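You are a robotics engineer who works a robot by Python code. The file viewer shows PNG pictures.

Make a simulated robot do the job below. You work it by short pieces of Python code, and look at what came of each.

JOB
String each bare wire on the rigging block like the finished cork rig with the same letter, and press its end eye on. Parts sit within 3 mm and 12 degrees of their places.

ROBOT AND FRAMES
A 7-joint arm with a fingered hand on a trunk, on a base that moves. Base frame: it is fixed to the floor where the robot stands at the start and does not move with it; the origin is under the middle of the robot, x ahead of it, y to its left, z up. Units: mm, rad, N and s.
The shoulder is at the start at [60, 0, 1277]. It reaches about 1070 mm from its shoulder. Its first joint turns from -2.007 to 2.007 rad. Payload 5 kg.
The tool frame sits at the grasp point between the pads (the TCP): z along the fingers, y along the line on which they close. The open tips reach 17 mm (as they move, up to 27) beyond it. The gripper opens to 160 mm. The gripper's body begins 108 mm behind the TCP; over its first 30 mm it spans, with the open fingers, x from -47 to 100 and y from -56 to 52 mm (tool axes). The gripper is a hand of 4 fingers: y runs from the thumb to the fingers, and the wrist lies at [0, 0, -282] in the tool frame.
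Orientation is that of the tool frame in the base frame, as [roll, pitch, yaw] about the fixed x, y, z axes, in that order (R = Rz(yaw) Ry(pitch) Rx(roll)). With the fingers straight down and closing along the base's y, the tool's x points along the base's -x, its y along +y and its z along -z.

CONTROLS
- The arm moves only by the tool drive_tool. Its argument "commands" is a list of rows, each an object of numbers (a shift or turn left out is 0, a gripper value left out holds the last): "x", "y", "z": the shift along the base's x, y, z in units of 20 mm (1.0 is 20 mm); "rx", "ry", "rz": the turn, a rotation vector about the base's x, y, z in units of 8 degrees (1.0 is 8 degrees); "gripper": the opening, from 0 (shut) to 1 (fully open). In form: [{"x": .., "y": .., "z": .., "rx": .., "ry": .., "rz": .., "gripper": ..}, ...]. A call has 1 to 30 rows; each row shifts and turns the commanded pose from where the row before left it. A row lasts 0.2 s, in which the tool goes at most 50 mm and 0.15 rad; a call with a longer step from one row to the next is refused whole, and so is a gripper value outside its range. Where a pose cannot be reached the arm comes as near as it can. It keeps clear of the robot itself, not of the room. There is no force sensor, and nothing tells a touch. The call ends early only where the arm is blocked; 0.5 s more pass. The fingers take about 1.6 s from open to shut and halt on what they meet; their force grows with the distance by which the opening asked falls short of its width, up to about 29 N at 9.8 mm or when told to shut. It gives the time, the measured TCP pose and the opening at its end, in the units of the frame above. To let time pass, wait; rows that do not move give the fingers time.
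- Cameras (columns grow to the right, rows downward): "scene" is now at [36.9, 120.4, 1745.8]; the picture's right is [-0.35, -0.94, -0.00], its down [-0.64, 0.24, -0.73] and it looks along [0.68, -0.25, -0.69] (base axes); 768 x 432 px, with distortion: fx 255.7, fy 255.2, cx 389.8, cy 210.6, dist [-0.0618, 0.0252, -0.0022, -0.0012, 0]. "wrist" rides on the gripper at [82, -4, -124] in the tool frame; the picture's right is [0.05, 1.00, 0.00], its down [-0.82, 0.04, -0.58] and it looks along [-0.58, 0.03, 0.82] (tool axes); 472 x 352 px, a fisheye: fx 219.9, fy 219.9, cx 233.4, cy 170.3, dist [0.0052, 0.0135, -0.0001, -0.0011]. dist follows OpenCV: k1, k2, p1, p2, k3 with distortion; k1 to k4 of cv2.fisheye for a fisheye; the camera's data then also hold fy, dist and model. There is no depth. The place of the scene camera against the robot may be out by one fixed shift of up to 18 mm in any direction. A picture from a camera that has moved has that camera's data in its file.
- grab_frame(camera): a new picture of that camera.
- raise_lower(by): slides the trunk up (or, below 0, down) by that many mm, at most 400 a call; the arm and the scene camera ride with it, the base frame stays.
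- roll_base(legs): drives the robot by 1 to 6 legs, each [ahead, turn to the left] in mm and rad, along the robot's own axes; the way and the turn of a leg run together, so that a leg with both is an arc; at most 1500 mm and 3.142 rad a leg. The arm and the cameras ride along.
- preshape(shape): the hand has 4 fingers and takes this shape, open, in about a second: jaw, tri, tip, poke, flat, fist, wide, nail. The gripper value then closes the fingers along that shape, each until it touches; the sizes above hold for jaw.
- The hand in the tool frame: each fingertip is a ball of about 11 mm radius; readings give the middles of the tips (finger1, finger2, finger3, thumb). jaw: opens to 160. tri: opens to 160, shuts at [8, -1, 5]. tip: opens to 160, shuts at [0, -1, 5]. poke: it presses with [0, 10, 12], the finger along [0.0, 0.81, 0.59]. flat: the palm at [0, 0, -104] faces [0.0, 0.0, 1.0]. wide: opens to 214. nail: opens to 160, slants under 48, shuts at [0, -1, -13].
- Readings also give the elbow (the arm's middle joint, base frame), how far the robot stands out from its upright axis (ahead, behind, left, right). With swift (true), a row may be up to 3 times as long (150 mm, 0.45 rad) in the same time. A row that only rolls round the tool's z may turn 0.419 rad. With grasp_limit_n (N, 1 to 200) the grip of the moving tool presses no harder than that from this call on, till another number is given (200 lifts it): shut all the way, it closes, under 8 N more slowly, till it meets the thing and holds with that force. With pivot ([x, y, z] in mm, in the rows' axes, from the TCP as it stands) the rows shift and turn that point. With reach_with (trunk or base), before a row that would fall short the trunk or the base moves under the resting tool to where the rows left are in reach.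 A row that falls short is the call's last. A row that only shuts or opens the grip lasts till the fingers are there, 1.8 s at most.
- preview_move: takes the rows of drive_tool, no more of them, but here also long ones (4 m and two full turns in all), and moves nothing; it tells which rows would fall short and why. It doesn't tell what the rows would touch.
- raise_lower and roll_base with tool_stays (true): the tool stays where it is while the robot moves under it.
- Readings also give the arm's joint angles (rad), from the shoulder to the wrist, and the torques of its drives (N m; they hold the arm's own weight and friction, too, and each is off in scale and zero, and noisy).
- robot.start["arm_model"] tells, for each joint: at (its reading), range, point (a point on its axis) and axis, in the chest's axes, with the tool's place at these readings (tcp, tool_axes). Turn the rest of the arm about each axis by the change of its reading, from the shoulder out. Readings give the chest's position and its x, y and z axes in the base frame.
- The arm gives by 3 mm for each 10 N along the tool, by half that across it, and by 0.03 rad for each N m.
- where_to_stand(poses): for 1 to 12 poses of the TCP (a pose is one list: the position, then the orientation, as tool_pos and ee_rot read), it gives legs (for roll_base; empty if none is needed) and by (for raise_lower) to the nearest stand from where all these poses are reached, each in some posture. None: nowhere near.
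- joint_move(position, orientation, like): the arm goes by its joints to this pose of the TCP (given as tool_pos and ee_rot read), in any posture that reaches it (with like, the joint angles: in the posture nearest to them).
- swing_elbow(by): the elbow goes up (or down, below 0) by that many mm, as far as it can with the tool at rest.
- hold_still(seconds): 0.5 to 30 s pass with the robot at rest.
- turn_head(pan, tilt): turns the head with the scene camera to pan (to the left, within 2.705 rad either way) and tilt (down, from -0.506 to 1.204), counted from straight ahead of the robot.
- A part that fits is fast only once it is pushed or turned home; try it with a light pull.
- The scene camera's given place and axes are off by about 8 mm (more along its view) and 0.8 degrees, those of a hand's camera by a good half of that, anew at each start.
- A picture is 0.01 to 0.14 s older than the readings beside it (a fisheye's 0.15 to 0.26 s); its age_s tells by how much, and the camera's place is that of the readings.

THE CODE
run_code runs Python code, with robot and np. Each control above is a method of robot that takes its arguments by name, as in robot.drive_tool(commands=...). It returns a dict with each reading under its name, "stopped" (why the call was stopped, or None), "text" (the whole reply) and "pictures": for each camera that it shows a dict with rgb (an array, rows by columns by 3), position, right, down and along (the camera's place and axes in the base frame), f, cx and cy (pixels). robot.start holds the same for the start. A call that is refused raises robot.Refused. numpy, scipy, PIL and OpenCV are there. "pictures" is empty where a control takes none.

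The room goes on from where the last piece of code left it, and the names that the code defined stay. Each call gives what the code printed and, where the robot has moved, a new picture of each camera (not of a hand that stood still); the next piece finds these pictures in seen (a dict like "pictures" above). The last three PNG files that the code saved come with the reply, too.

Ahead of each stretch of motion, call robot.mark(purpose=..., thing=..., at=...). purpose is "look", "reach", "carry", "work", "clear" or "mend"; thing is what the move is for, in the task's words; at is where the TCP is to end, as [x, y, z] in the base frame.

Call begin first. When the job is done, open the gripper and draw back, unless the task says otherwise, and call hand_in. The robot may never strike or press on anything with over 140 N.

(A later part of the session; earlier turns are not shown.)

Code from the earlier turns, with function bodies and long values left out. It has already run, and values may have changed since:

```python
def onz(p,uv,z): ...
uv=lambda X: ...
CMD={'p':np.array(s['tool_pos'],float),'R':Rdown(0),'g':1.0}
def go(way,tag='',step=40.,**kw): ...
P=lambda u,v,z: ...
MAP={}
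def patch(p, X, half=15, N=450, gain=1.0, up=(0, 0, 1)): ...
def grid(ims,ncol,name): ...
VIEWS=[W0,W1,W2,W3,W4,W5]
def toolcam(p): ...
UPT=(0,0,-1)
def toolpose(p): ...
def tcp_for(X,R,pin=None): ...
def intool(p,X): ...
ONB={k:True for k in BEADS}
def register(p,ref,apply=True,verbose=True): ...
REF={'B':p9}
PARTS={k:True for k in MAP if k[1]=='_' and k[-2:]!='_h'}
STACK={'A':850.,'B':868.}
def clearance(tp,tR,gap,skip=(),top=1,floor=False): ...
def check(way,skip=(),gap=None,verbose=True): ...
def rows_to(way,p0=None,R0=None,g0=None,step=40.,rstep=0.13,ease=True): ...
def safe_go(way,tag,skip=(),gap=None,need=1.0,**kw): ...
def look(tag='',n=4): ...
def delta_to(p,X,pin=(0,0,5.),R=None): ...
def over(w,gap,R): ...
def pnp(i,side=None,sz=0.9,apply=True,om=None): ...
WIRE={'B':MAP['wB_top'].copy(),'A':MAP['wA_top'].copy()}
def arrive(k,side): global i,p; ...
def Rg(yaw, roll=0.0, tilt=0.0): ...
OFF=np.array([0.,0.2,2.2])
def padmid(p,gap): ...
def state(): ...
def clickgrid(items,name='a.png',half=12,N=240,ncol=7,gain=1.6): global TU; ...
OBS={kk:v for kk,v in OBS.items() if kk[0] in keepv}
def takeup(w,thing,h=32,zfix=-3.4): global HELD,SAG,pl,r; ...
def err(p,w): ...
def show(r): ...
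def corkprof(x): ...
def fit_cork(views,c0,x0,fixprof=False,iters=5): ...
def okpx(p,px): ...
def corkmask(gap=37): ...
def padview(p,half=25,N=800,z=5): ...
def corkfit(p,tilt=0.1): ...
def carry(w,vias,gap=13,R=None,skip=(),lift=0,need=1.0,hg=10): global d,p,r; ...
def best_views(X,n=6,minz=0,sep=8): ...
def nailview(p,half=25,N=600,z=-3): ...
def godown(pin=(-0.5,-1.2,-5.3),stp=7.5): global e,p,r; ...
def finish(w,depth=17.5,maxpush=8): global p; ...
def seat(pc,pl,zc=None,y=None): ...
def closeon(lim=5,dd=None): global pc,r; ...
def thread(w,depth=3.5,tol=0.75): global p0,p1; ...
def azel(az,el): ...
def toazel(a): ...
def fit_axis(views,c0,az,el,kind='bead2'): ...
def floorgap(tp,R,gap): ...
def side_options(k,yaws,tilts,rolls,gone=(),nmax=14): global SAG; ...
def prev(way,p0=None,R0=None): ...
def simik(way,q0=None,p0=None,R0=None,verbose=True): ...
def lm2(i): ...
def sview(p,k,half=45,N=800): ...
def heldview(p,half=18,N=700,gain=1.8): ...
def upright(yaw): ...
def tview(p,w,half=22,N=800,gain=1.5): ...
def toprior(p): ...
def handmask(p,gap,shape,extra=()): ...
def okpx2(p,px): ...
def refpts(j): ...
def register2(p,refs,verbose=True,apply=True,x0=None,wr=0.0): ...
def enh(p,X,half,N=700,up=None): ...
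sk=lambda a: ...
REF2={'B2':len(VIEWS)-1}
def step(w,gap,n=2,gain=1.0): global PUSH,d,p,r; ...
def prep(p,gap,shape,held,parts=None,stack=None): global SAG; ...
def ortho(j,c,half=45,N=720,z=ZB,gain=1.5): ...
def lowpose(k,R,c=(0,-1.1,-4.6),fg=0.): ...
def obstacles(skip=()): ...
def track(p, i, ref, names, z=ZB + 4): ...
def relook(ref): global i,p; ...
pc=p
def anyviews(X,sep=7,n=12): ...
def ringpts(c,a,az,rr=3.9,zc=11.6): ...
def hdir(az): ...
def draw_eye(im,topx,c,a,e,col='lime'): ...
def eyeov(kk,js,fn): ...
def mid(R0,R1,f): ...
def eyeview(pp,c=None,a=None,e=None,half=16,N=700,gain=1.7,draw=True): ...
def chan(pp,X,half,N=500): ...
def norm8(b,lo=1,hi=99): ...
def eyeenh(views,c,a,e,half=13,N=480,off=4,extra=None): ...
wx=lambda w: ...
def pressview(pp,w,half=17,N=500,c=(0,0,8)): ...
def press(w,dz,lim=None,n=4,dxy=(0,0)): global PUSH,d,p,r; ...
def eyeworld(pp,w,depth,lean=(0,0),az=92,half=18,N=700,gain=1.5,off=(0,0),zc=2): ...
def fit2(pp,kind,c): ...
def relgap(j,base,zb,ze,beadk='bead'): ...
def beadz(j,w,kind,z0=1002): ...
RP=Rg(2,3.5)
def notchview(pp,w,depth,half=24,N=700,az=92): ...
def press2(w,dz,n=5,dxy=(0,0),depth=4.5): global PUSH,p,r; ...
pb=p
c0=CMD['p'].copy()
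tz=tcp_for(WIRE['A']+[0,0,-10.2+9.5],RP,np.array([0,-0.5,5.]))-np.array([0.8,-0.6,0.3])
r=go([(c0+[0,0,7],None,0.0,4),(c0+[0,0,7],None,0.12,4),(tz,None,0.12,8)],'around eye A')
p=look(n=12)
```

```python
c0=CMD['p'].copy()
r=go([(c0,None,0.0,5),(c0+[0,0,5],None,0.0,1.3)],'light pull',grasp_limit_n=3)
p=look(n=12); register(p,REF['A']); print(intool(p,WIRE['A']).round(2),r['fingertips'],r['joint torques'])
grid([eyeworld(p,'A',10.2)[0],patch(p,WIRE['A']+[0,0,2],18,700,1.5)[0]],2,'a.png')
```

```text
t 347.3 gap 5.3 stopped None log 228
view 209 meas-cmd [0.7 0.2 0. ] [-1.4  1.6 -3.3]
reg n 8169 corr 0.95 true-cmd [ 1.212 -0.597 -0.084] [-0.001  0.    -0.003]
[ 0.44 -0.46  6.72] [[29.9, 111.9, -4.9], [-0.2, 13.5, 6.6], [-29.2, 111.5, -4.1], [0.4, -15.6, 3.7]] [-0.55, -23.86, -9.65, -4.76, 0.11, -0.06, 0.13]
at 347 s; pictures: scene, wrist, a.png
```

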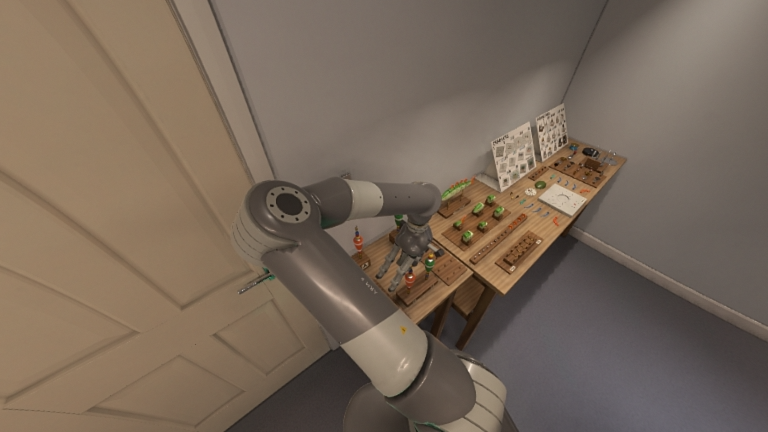

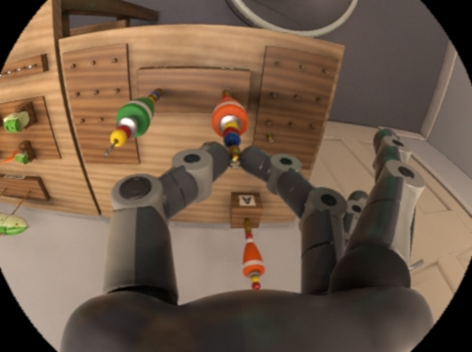

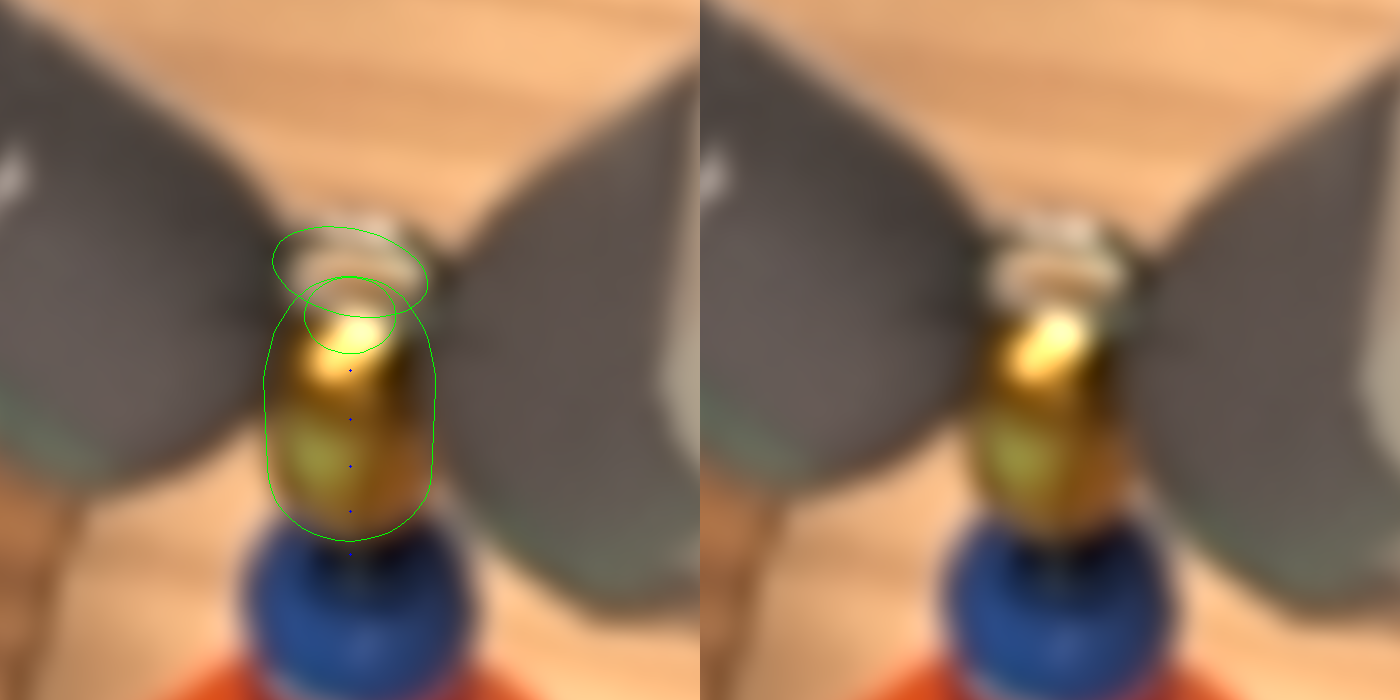

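```python
k='L_eye2'; RE2=Rg(9,2.5); PINR=np.array([0,-0.3,5.0])
ring2=MAP[k]*[1,1,0]+[0,0,830+19.6]
t=tcp_for(ring2,RE2,PINR); c0=CMD['p'].copy()
way=[(c0,None,0.12,5),(c0+[0,0,30],None,0.12,12),(c0+[0,0,36]+P(34,40,0),RE2,0.12,30),(t+[0,0,150],RE2,0.12,36),(t+[0,0,50],RE2,0.12,36),(t+[0,0,22],RE2,0.12,14)]
check(way[:2],skip=['wireA']); STACK['A']=1042
print(clearance(c0+[0,0,30]+OFF,CMD['R'],19)); check(way,skip=[k]); simik(way)
STACK['A']=1008
robot.mark(purpose='clear',thing='end eye on wire A',at=list(c0+[0,0,30]))
```

```text
clear [(14.4, 'stackA', 'thumb'), (18.3, 'stackA', 'thumb')]
(6.6, 'wireA', 'thumb')
clear [(-8.1, 'stackA', 'thumb'), (1.5, 'stackA', 'thumb'), (2.1, 'wireA', 'thumb'), (26.9, 'wireA', 'thumb'), (27.8, 'stackA', 'cam'), (26.2, 'L21', 'finger')]
[-0.74  0.96 -1.32  2.16  0.76  1.33  2.76] elbow [ 483.   73. 1493.] wrist [ 530. -278. 1317.]
[-0.77  0.91 -1.38  2.15  0.68  1.37  2.78] elbow [ 470.   77. 1509.] wrist [ 530. -278. 1347.]
[-0.89  0.91 -1.39  2.12  0.67  1.37  2.8 ] elbow [ 454.  112. 1509.] wrist [ 566. -233. 1353.]
[-0.91  1.05 -1.25  2.08  0.86  1.31  2.87] elbow [ 476.  138. 1460.] wrist [ 606. -191. 1284.]
[-0.83  1.21 -1.08  2.05  1.11  1.21  2.81] elbow [ 511.  128. 1396.] wrist [ 606. -191. 1184.]
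[-0.81  1.26 -1.04  2.03  1.18  1.19  2.8 ] elbow [ 519.  125. 1376.] wrist [ 606. -191. 1156.]
at 347 s; pictures: none, as the robot has not moved
```

```python
way=[(c0,None,0.12,5),(c0+[0,0,36],None,0.12,13),(c0+[0,0,40]+P(34,40,0),RE2,0.12,30),(t+[0,0,150],RE2,0.12,36),(t+[0,0,50],RE2,0.12,36),(t+[0,0,22],RE2,0.12,14)]
robot.mark(purpose='clear',thing='end eye on wire A',at=list(c0+[0,0,36]))
r=go(way[:2],'off eye A'); STACK['A']=1036
pA=look(n=8); register(pA,REF['A'])
robot.mark(purpose='reach',thing='end eye for wire B',at=list(t))
r=safe_go(way[2:],'above eye2',skip=[k],need=5); SAG=False
p=arrive(k,'L'); state(); d=delta_to(p,ring2,PINR)
im,topx,touv=patch(p,MAP[k]+[0,0,4],16,600,1.6); draw_eye(im,topx,MAP[k],[0,0,1.],hdir(9))
grid([im,patch(p,MAP[k]+[0,0,4],16,600,1.6)[0]],2,'a.png'); padview(p,25).save('b.png')
grid([eyeworld(pA,'A',10.2,N=500)[0],patch(pA,WIRE['A']+[0,0,2],18,500,1.5)[0]],2,'c.png')
```

```text
t 349.4 gap 16.8 stopped None log 229
view 210 meas-cmd [ 1.4 -0.6 -0.2] [-1.5  1.8 -3. ]
reg n 8471 corr 0.95 true-cmd [ 1.026 -0.181  0.678] [-0.004 -0.001 -0.003]
clear [(6.1, 'wireA', 'thumb'), (28.7, 'wireA', 'thumb'), (28.2, 'stackA', 'cam'), (26.2, 'L21', 'finger')]
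t 351.8 gap 16.9 stopped None log 230
view 211 meas-cmd [ 1.2 -0.8  0.5] [ 2.9  0.6 -2.9]
211 pnp n 0 13 true-cmd [ 0.7  -0.3   5.53] sdz 0.39 rms None 0.34
tcp [ 559.9 -290.3  879.9] tq [-28.08, -11.32, -0.77, 0.41] tips [-0.5, 19.7, 7.5] [0.2, -21.8, 4.8]
part in tool [ 0.7  -1.01 30.32] move [ -0.7    0.49 -25.33]
at 352 s; pictures: scene, wrist, a.png, b.png, c.png
```

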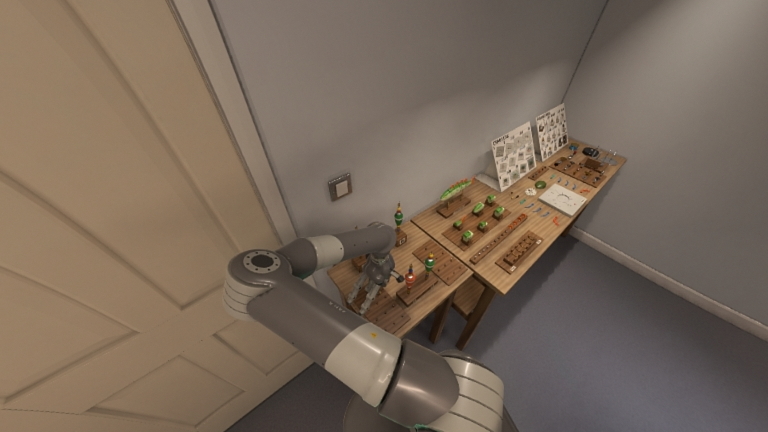

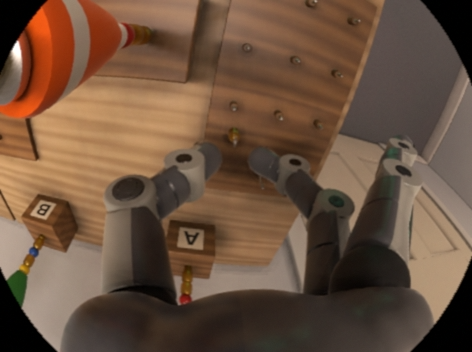

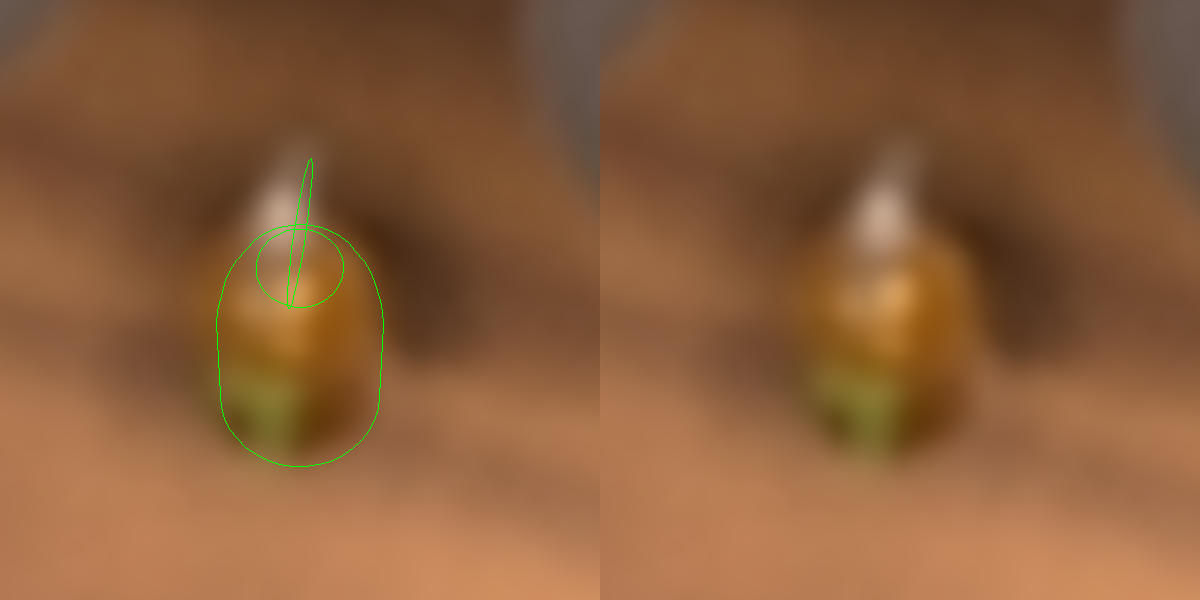

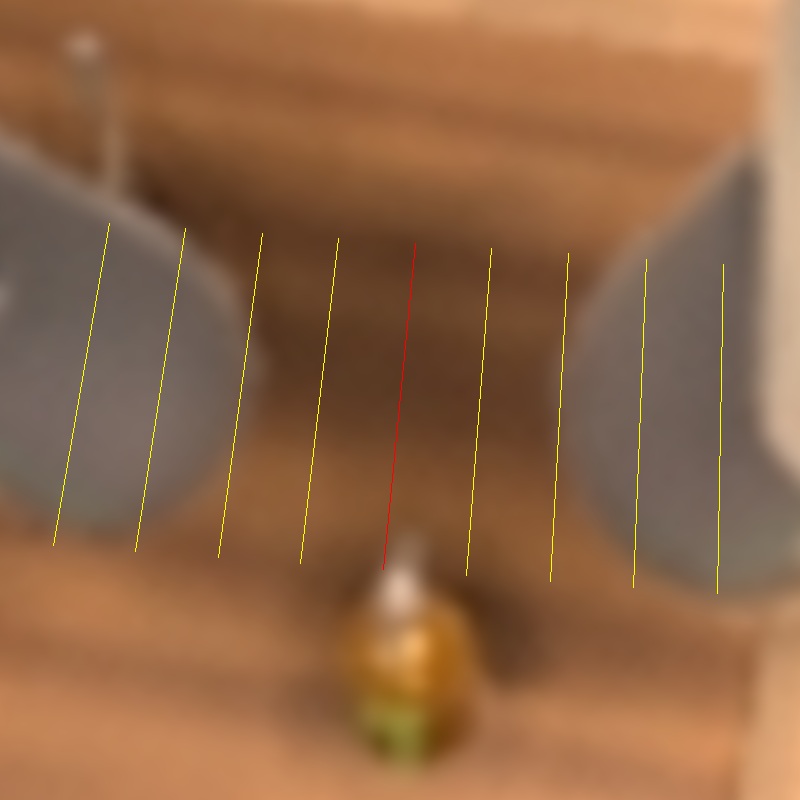

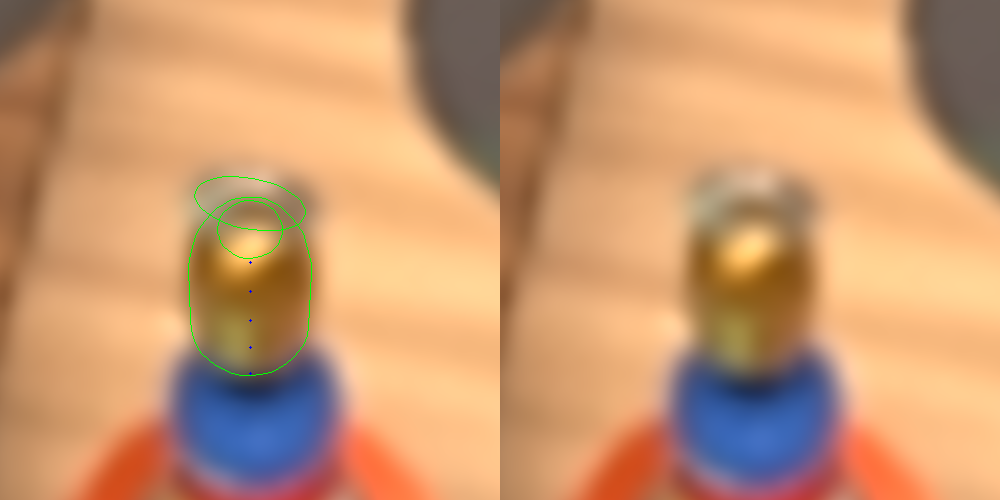

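```python
i=len(VIEWS)-1
ALLP={kk:True for kk in PARTS}
for j in (160,127,83,63): print(j,VIEWS[j]['tag'],VIEWS[j]['read']['finger_gap'],VIEWS[j]['read']['fingertips'][1],len([1 for ii,kk in OBS if ii==j]))
def prepL(j,shape):
    pp=VIEWS[j]; prep(pp,max(pp['read']['finger_gap'],5),shape,[(np.array([0,0,8.]),12)],parts={kk:kk[0]=='L' and ('eye' in kk or j<170) for kk in PARTS},stack={'A':1042,'B':1008})
for j in (160,127,83,63): prepL(j,'nail' if VIEWS[j]['read']['fingertips'][1][2]<-5 else 'tip')
for j in (190,191,192,211): prepL(j,'tip')
for j in (211,192,191):
    pp=VIEWS[j]; print('view',j,'now',(toolpose(pp)[0]-pp['cmd'][0]).round(2))
    for ref in (160,127,83,63): register2(pp,[ref],apply=False)
```

```text
160 pre L_disc 29.3 [0.5, 26.5, -10.7] 2
127 pre L_red 21.8 [-0.2, 21.0, -12.1] 2
83 down 20.9 [-0.3, 20.4, 7.0] 3
63 grip 8.8 [0.6, 13.1, -12.6] 0
view 211 now [ 0.7  -0.3   5.53]
reg [160] n 8163 corr 0.75 true-cmd [-0.01 -1.86  6.24] [ 7.4 -5.7 -3.4]
reg [127] n 13714 corr 0.57 true-cmd [ 0.84 -0.46  5.95] [ 0.5  0.7 -2. ]
reg [83] n 9855 corr 0.66 true-cmd [ 0.34 -1.46  5.73] [13.1 -4.8  1.7]
reg [63] n 7920 corr 0.52 true-cmd [ 0.44 -1.46  5.69] [ 1.1  0.1 -4.3]
view 192 now [ 1.68 -0.25  3.51]
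reg [160] n 9719 corr 0.73 true-cmd [ 1.31 -1.05  3.26] [ 0.4 -5.3 -3.9]
reg [127] n 10331 corr 0.36 true-cmd [1.93 0.05 3.44] [-2.2  0.1 -3.1]
reg [83] n 11285 corr 0.47 true-cmd [ 1.47 -1.03  3.46] [ 1.8 -0.9 -5.7]
reg [63] n 10081 corr 0.72 true-cmd [ 1.32 -0.82  3.57] [-7.3 -0.5 -6.9]
view 191 now [ 1.78 -0.17  4.33]
reg [160] n 9908 corr 0.76 true-cmd [ 1.53 -0.2   4.23] [ 5.3 -3.9 -2.7]
reg [127] n 10824 corr 0.38 true-cmd [2.16 0.87 4.39] [ 0.7  2.1 -3.7]
reg [83] n 11480 corr 0.50 true-cmd [ 1.56 -0.27  4.45] [ 3.  -0.2 -5.2]
reg [63] n 10204 corr 0.73 true-cmd [ 1.56 -0.07  4.69] [-4.6  2.1 -7. ]
at 352 s; pictures: none, as the robot has not moved
```

```python
tR=toolpose(p)[1]; sh_=0.9*tR[:,1]-0.15*tR[:,0]; sh_[2]=0
MAP[k]=MAP[k]+sh_; ring2=ring2+sh_; RE2=Rg(5,2.5)
tp=toolpose(p)[0]; dd=ring2-(tp+RE2@PINR); print(dd.round(2))
r=go([(CMD['p']+dd+[0,0,0.8],RE2,0.12,7)],'down'); 
p=arrive(k,'L'); state(); d=delta_to(p,ring2,PINR)
im,topx,touv=patch(p,MAP[k]+[0,0,6],16,600,1.7); draw_eye(im,topx,MAP[k],[0,0,1.],hdir(5))
grid([im,patch(p,MAP[k]+[0,0,6],16,600,1.7)[0]],2,'a.png'); padview(p,25).save('b.png')
```

```text
[ -0.52   1.4  -25.33]
t 353.0 gap 16.9 stopped None log 231
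view 212 meas-cmd [ 0.8 -0.6  1. ] [-3.2 -1.  -4.5]
212 pnp n 0 16 true-cmd [ 0.23 -0.16  2.8 ] sdz 0.26 rms None 0.36
tcp [ 558.9 -288.8  852.7] tq [-27.77, -10.59, -1.57, 0.45] tips [-0.5, 19.7, 7.5] [0.2, -21.8, 4.8]
part in tool [-0.47 -0.3   3.07] move [ 0.45 -0.12  1.92]
at 353 s; pictures: scene, wrist, a.png, b.png
```

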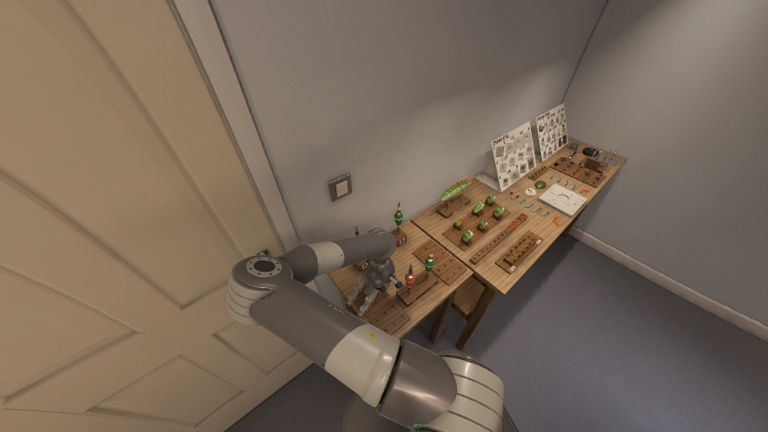

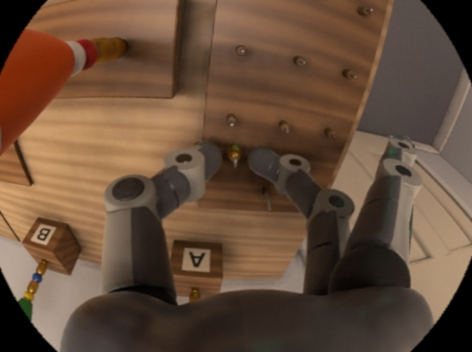

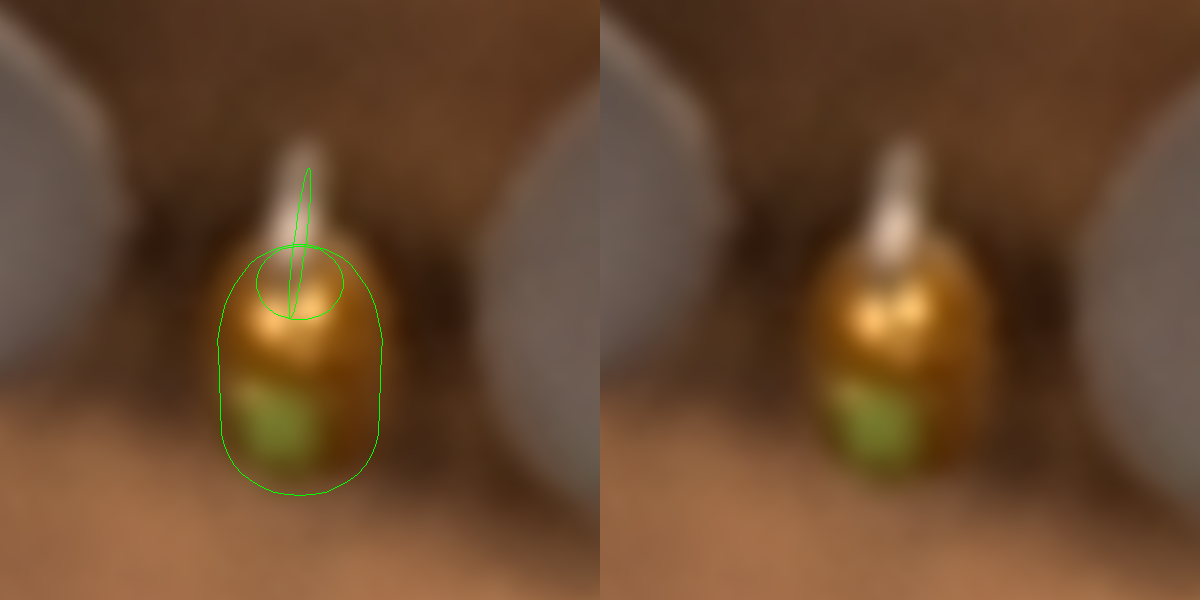

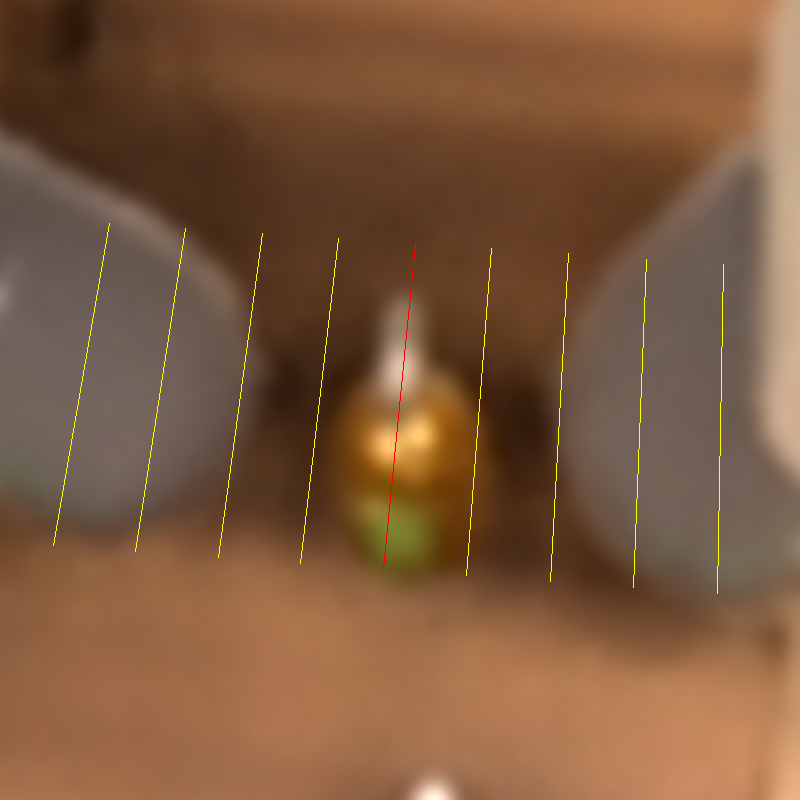

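```python
tR=toolpose(p)[1]; sh_=-0.45*tR[:,0]; sh_[2]=0; MAP[k]=MAP[k]+sh_; ring2=ring2+sh_
d=delta_to(p,ring2,PINR)
closeon(7,np.array([d[0]*0.8,d[1]*0.8+0.15,2.4]))
print(r['fingertips'],r['finger_gap'])
print('in tool',intool(pc,MAP[k]).round(2))
pc=look(n=12); pnp(len(VIEWS)-1,'L',sz=2)
im,topx,touv=patch(pc,MAP[k]+[0,0,6],16,600,1.9); draw_eye(im,topx,MAP[k],[0,0,1.],hdir(5))
grid([im,patch(pc,MAP[k]+[0,0,6],16,600,1.9)[0]],2,'a.png')
```

```text
part in tool [-0.92 -0.3   3.08] move [ 0.9  -0.17  1.92]
t 354.2 gap 0.1 stopped None log 232
view 213 meas-cmd [ 1.4 -1.   0.6] [-3.4 -1.3 -3.7]
213 pnp n 0 13 true-cmd [ 1.22 -0.52  3.33] sdz 0.32 rms None 0.5
tcp [ 560.6 -289.1  855.6] [-28.13, -10.55, -1.56, 0.44]
[[30.2, 119.6, -11.0], [-0.5, 10.2, 6.2], [-30.3, 120.0, -10.7], [0.2, -11.7, 3.3]] 0.1
in tool [ 0.84 -0.73 17.99]
view 214 meas-cmd [ 1.4 -1.   0.6] [-3.4 -1.3 -3.7]
214 pnp n 0 13 true-cmd [ 1.22 -0.52  3.35] sdz 0.32 rms None 0.49
at 354 s; pictures: scene, wrist, a.png
```

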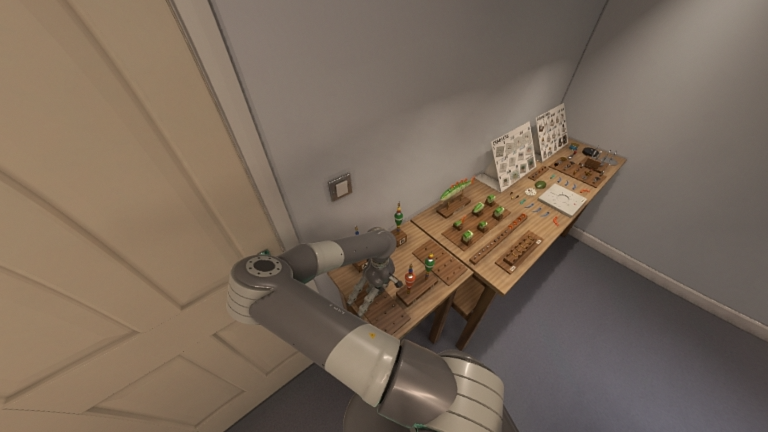

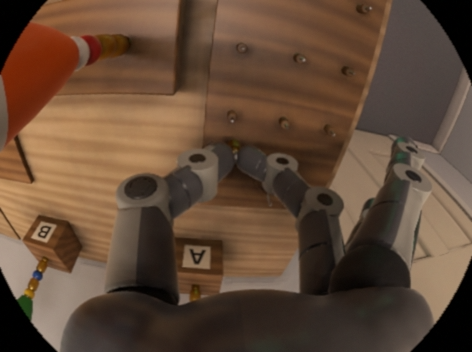

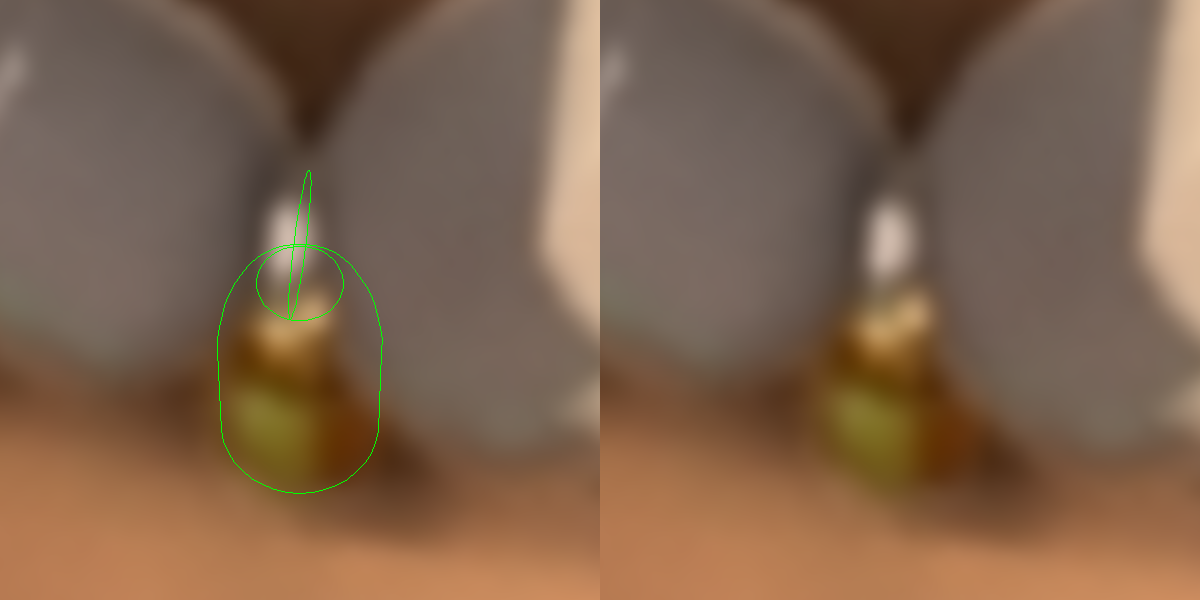

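```python
SAG=True; PARTS[k]=False; ONB[k]=False
robot.mark(purpose='carry',thing='end eye on wire B',at=list(WIRE['B']+[0,0,38]))
tR=toolpose(pc)[1]
HELD=dict(kind='eye',c=intool(pc,MAP[k]),a=tR.T@[0,0,1.],e=tR.T@hdir(5)); print(HELD)
r=go([(CMD['p']+[0,0,7],None,0,2.4)],'lift'); pl=look(n=12); pnp(len(VIEWS)-1,'L',sz=2); print(toolpose(pl)[0].round(1),r['fingertips'])
grid(eyeenh([pc,pl],HELD['c'],HELD['a'],HELD['e'],half=14,off=-2),3,'a.png')
```

```text
{'kind': 'eye', 'c': array([ 0.839, -0.734, 18.013]), 'a': array([-0.002,  0.04 , -0.999]), 'e': array([-1.   , -0.005,  0.002])}
t 355.3 gap 0.1 stopped None log 233
view 215 meas-cmd [ 1.7 -0.9  0.6] [-3.2 -0.9 -4.1]
215 pnp n 0 13 true-cmd [ 1.47 -0.45  3.12] sdz 0.35 rms None 0.24
[ 560.9 -289.1  862.4] [[30.2, 99.8, 2.6], [0.2, 8.6, 5.9], [-29.9, 105.2, 0.3], [0.0, -10.8, 3.6]]
at 355 s; pictures: scene, wrist, a.png
```

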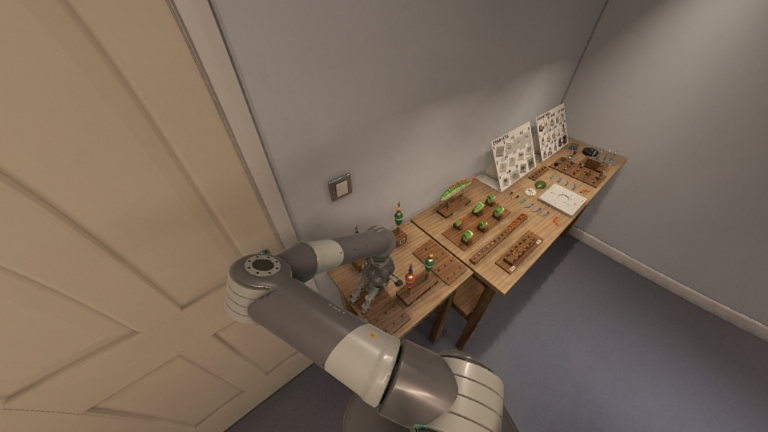

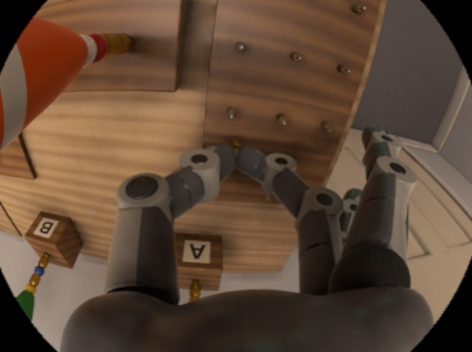

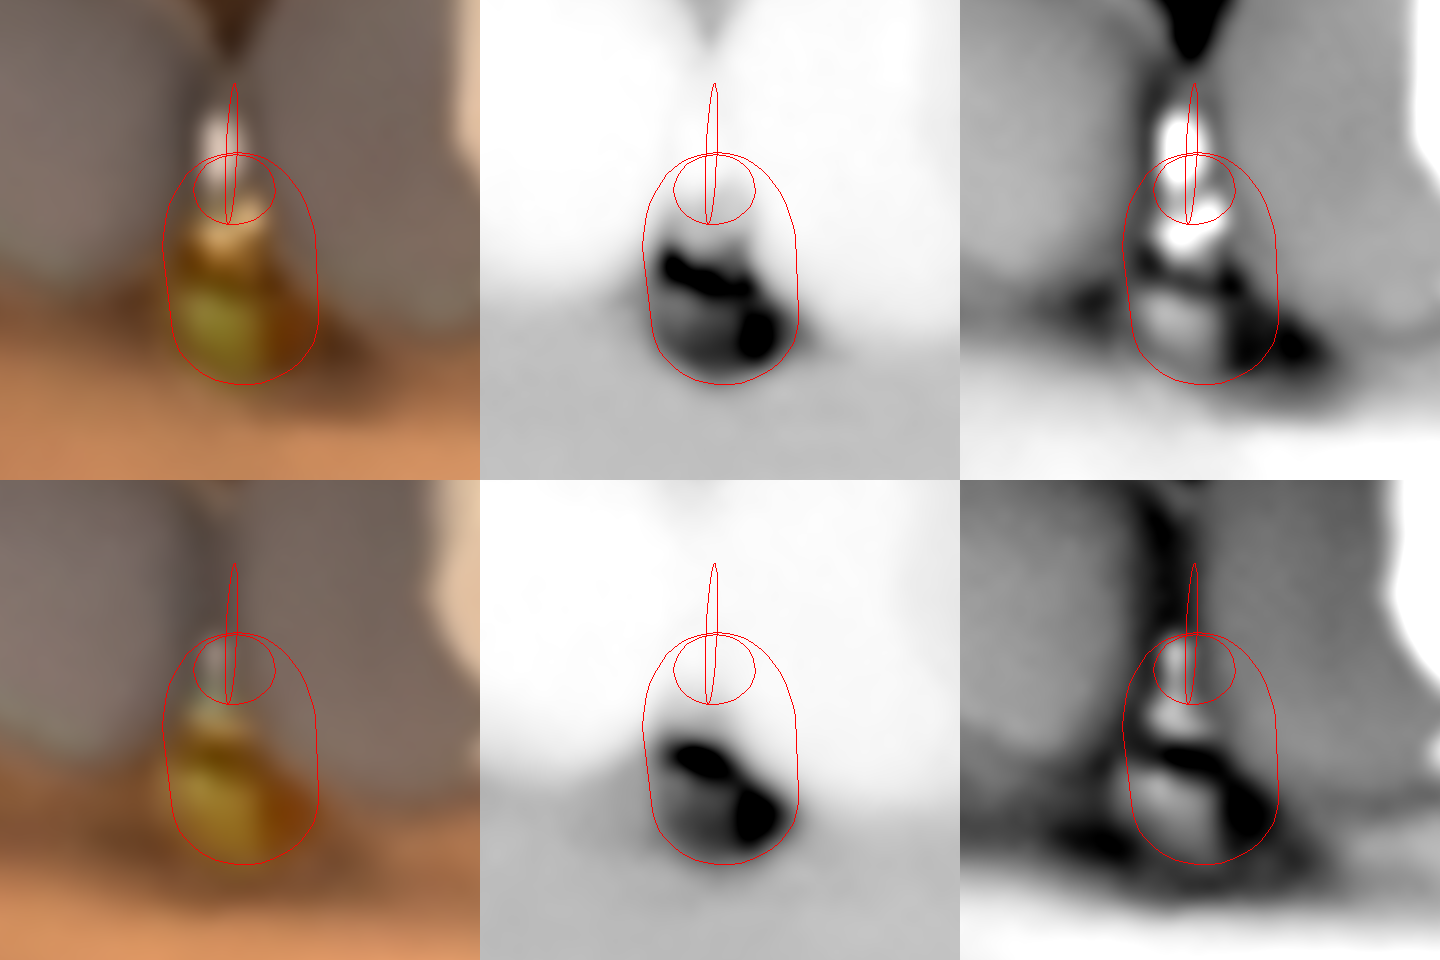

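```python
HELD['c']=np.array([0.6,-0.55,18.1]); HELD['a']=np.array([0,0.045,-1.])/np.hypot(1,.045)
RB=Rg(90,2.6); c0=CMD['p'].copy(); t=over('B',15,RB); print(uv(t))
way=[(c0+[0,0,30],None,0,12),(c0+[0,0,150],Rg(12,2.6),0,34),(P(592,-235,1085),Rg(42,2.6),0,34),(P(545,-335,1088),Rg(84,2.6),0,34),(t+[0,0,10],RB,0,20),(t,RB,0,6)]
check(way,gap=2); simik(way); print(prev(way)['text'],len(rows_to(way)[0]))
```

```text
[ 532.676 -360.28  1067.231]
clear [(16.0, 'L22', 'thumb'), (33.9, 'pegL_cork', 'finger'), (55.0, 'wireA', 'finger'), (29.8, 'wireA', 'finger'), (34.4, 'wireB', 'thumb'), (25.0, 'wireB', 'thumb')]
[-0.87  1.32 -1.13  2.05  1.17  1.31  2.83] elbow [ 514.  145. 1359.] wrist [ 605. -190. 1171.]
[-0.94  1.1  -1.31  2.08  0.85  1.39  2.78] elbow [ 478.  150. 1446.] wrist [ 607. -190. 1291.]
[-0.83  0.88 -1.32  2.    0.57  1.37  2.34] elbow [ 457.   90. 1519.] wrist [ 601. -244. 1366.]
[-0.51  0.72 -1.13  1.95  0.41  1.19  1.62] elbow [ 443.   -9. 1558.] wrist [ 558. -336. 1369.]
[-0.41  0.72 -1.08  1.94  0.41  1.15  1.49] elbow [ 446.  -33. 1556.] wrist [ 545. -360. 1359.]
[-0.4   0.74 -1.07  1.95  0.44  1.14  1.48] elbow [ 450.  -35. 1552.] wrist [ 545. -360. 1349.]
every row is in reach
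fingertips at the last pose, as now bent (base frame): [[351.0, -466.0, 1070.0], [447.0, -454.0, 1062.0], [358.0, -407.0, 1073.0], [467.0, -457.0, 1063.0]] 21
at 355 s; pictures: scene, wrist
```

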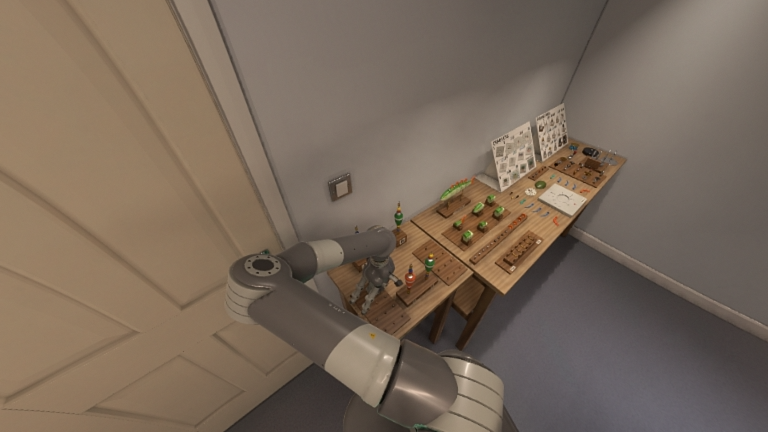

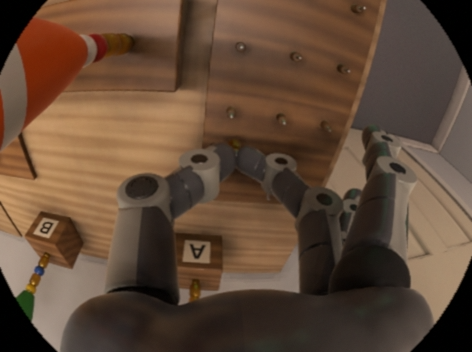

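```python
r=safe_go(way,'over B',gap=2,need=5)
p=look(n=16); prep(p,2,'tip',[(HELD['c'],8)],stack={'A':1042,'B':1008})
for refs in ([9],[164],[173],[183]):
    c=register2(p,refs,apply=False); print(refs,intool(c,WIRE['B']).round(2))
register2(p,[9,164,173]); d=err(p,'B')
grid(eyeenh([p],HELD['c'],HELD['a'],HELD['e'],half=18,off=14,extra=wx('B')),3,'a.png')
patch(toolcam(p),HELD['c']+[0,0,14],18,900,1.5,up=UPT)[0].save('b.png')
```

```text
clear [(16.0, 'L22', 'thumb'), (33.9, 'pegL_cork', 'finger'), (55.0, 'wireA', 'finger'), (29.8, 'wireA', 'finger'), (34.4, 'wireB', 'thumb'), (25.0, 'wireB', 'thumb')]
t 359.9 gap 0.1 stopped None log 234
view 216 meas-cmd [ 0.2 -0.8 -0.6] [ 5.7  0.8 -6.4]
reg [9] n 6579 corr 0.89 true-cmd [ 3.23 -1.08  1.86] [ 4.4  8.4 -6.4]
[9] [ 0.06  1.47 40.66]
reg [164] n 7560 corr 0.89 true-cmd [ 3.8  -0.52  1.71] [ 2.2 10.4 -6.8]
[164] [ 0.61  1.87 40.53]
reg [173] n 7092 corr 0.90 true-cmd [ 2.39 -2.39  1.92] [ 9.3  4.8 -6.4]
[173] [-1.16  0.99 40.69]
reg [183] n 3679 corr 0.85 true-cmd [ 2.7  -3.27  2.58] [10.6  6.  -8.8]
[183] [-1.92  1.38 41.39]
reg [9, 164, 173] n 21231 corr 0.89 true-cmd [ 3.12 -1.42  1.84] [ 5.6  7.7 -6.9]
wire-bore [ -2.92   1.47 -14.64] tool [-0.84  2.35 14.8 ]
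at 360 s; pictures: scene, wrist, a.png, b.png
```

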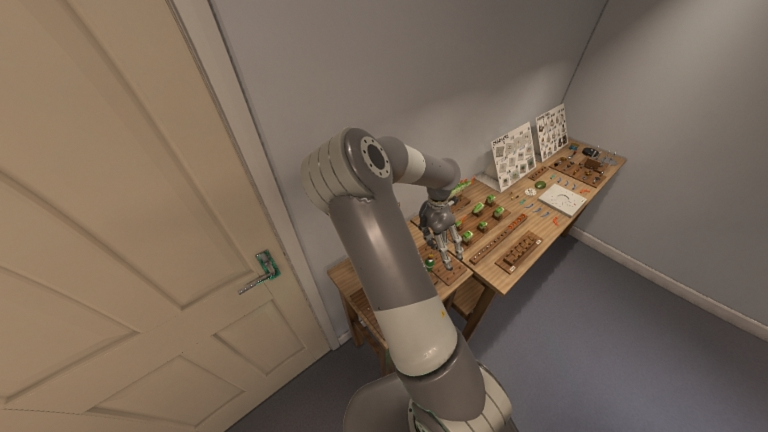

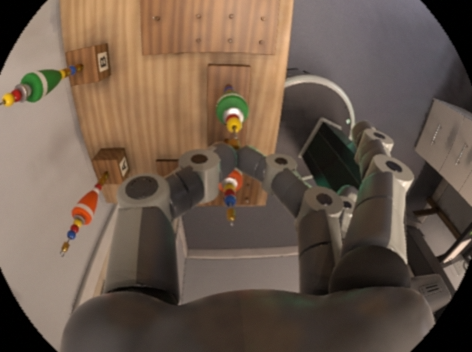

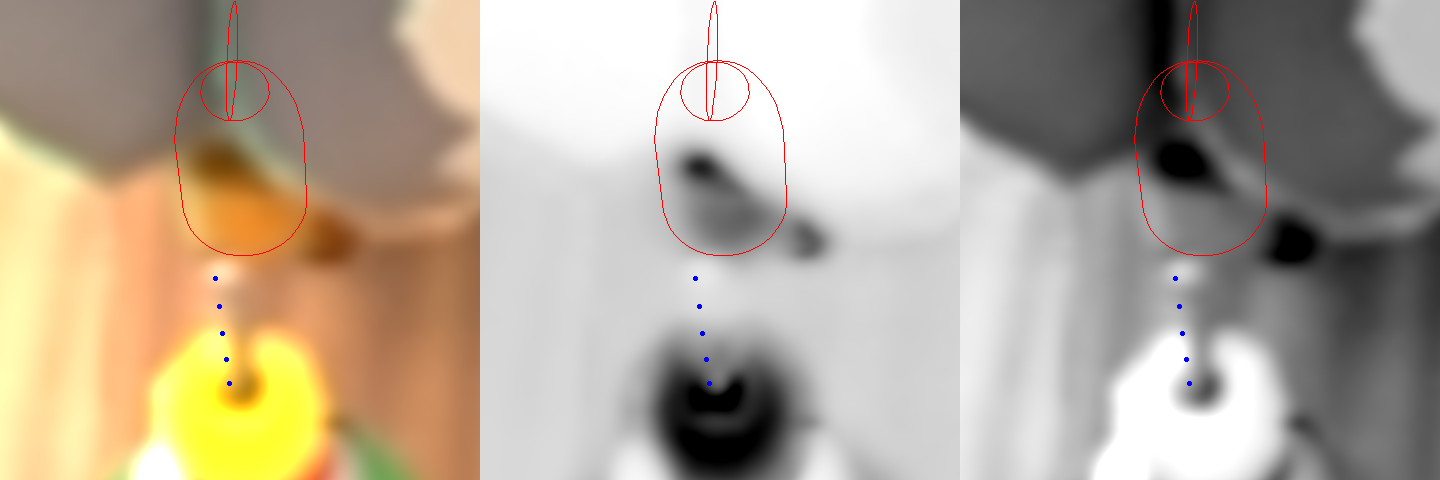

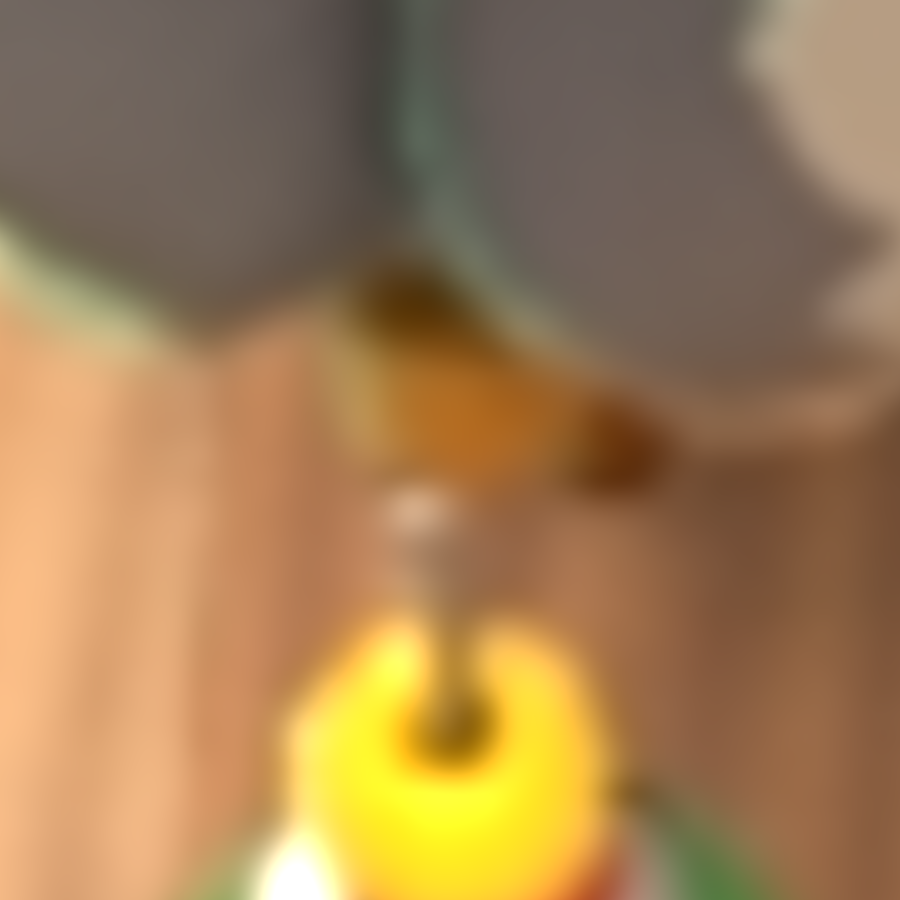

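```python
q=toolcam(p); _,topx,touv=patch(q,HELD['c']+[0,0,14],18,900,1.5,up=UPT)
WIRE['B5']=onz(p,touv(423,522),WIRE['B'][2]); print((WIRE['B5']-WIRE['B']).round(2)); REF2['B5']=len(VIEWS)-1
HELD['c']=np.array([0.95,-0.6,18.1])
d=err(p,'B5')
robot.mark(purpose='work',thing='press end eye on wire B',at=list(CMD['p']+d+[0,0,-10]))
p=step('B5',4,n=3,gain=0.9)
grid(eyeenh([p],HELD['c'],HELD['a'],HELD['e'],half=15,off=10,extra=wx('B5')),3,'a.png')
```

```text
[ 0.8  -0.09  0.  ]
wire-bore [ -2.11   1.73 -14.64] tool [-1.25  1.6  14.75]
t 360.8 gap 0.1 stopped None log 235
view 217 meas-cmd [ 1.4 -0.8  1.1] [ 6.3  0.5 -7.3]
reg [216] n 10804 corr 0.98 true-cmd [ 3.42 -1.32  2.24] [ 4.8  6.2 -8. ]
wire-bore [-0.55  0.1  -4.4 ] tool [0.02 0.32 4.42]
push change -3.8 N
at 361 s; pictures: scene, wrist, a.png
```

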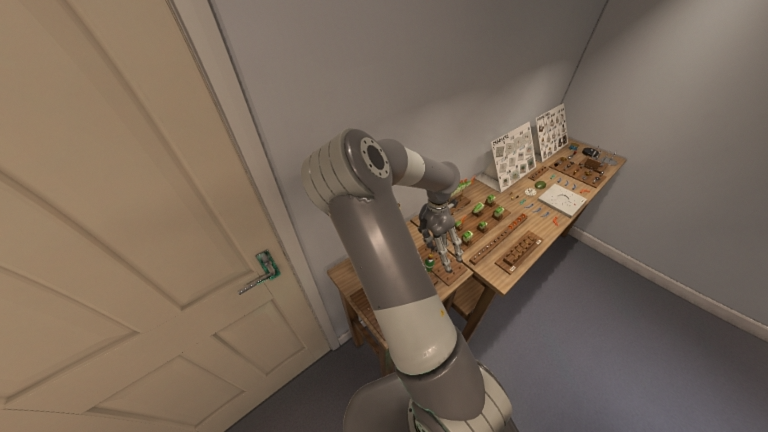

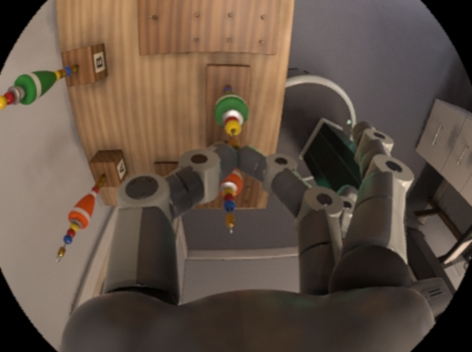

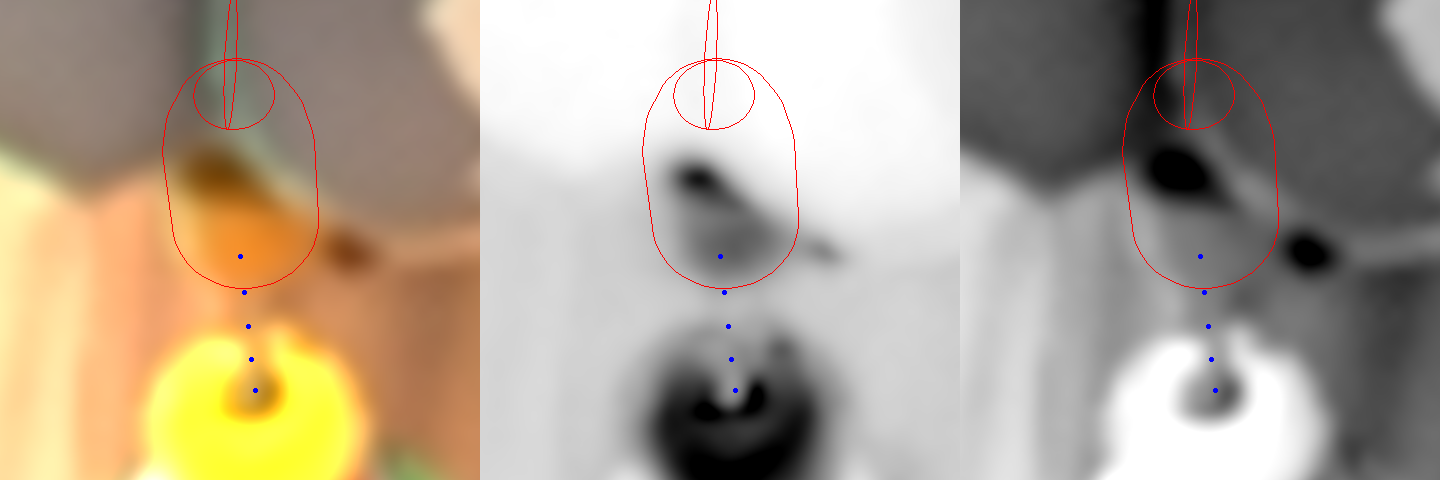

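```python
p=step('B5',-2.8,n=4,gain=0.7)
grid(eyeenh([p],HELD['c'],HELD['a'],HELD['e'],half=15,off=10,extra=wx('B5')),3,'a.png'); print(r['joint torques'],r['fingertips'])
```

```text
t 362.1 gap 0.1 stopped None log 236
view 218 meas-cmd [ 2.  -0.6  1.7] [ 5.   0.4 -7.9]
reg [216] n 10661 corr 0.97 true-cmd [ 3.13 -1.72  2.75] [ 5.   5.8 -7.9]
wire-bore [0.12 0.42 2.3 ] tool [-0.44  0.08 -2.29]
push change 1.4 N
[-0.39, -25.32, -7.62, -5.42, 0.24, -0.25, 0.17] [[29.7, 98.9, 1.6], [0.4, 10.3, 5.4], [-30.0, 108.5, -1.3], [-0.8, -11.9, 4.1]]
at 362 s; pictures: scene, wrist, a.png
```

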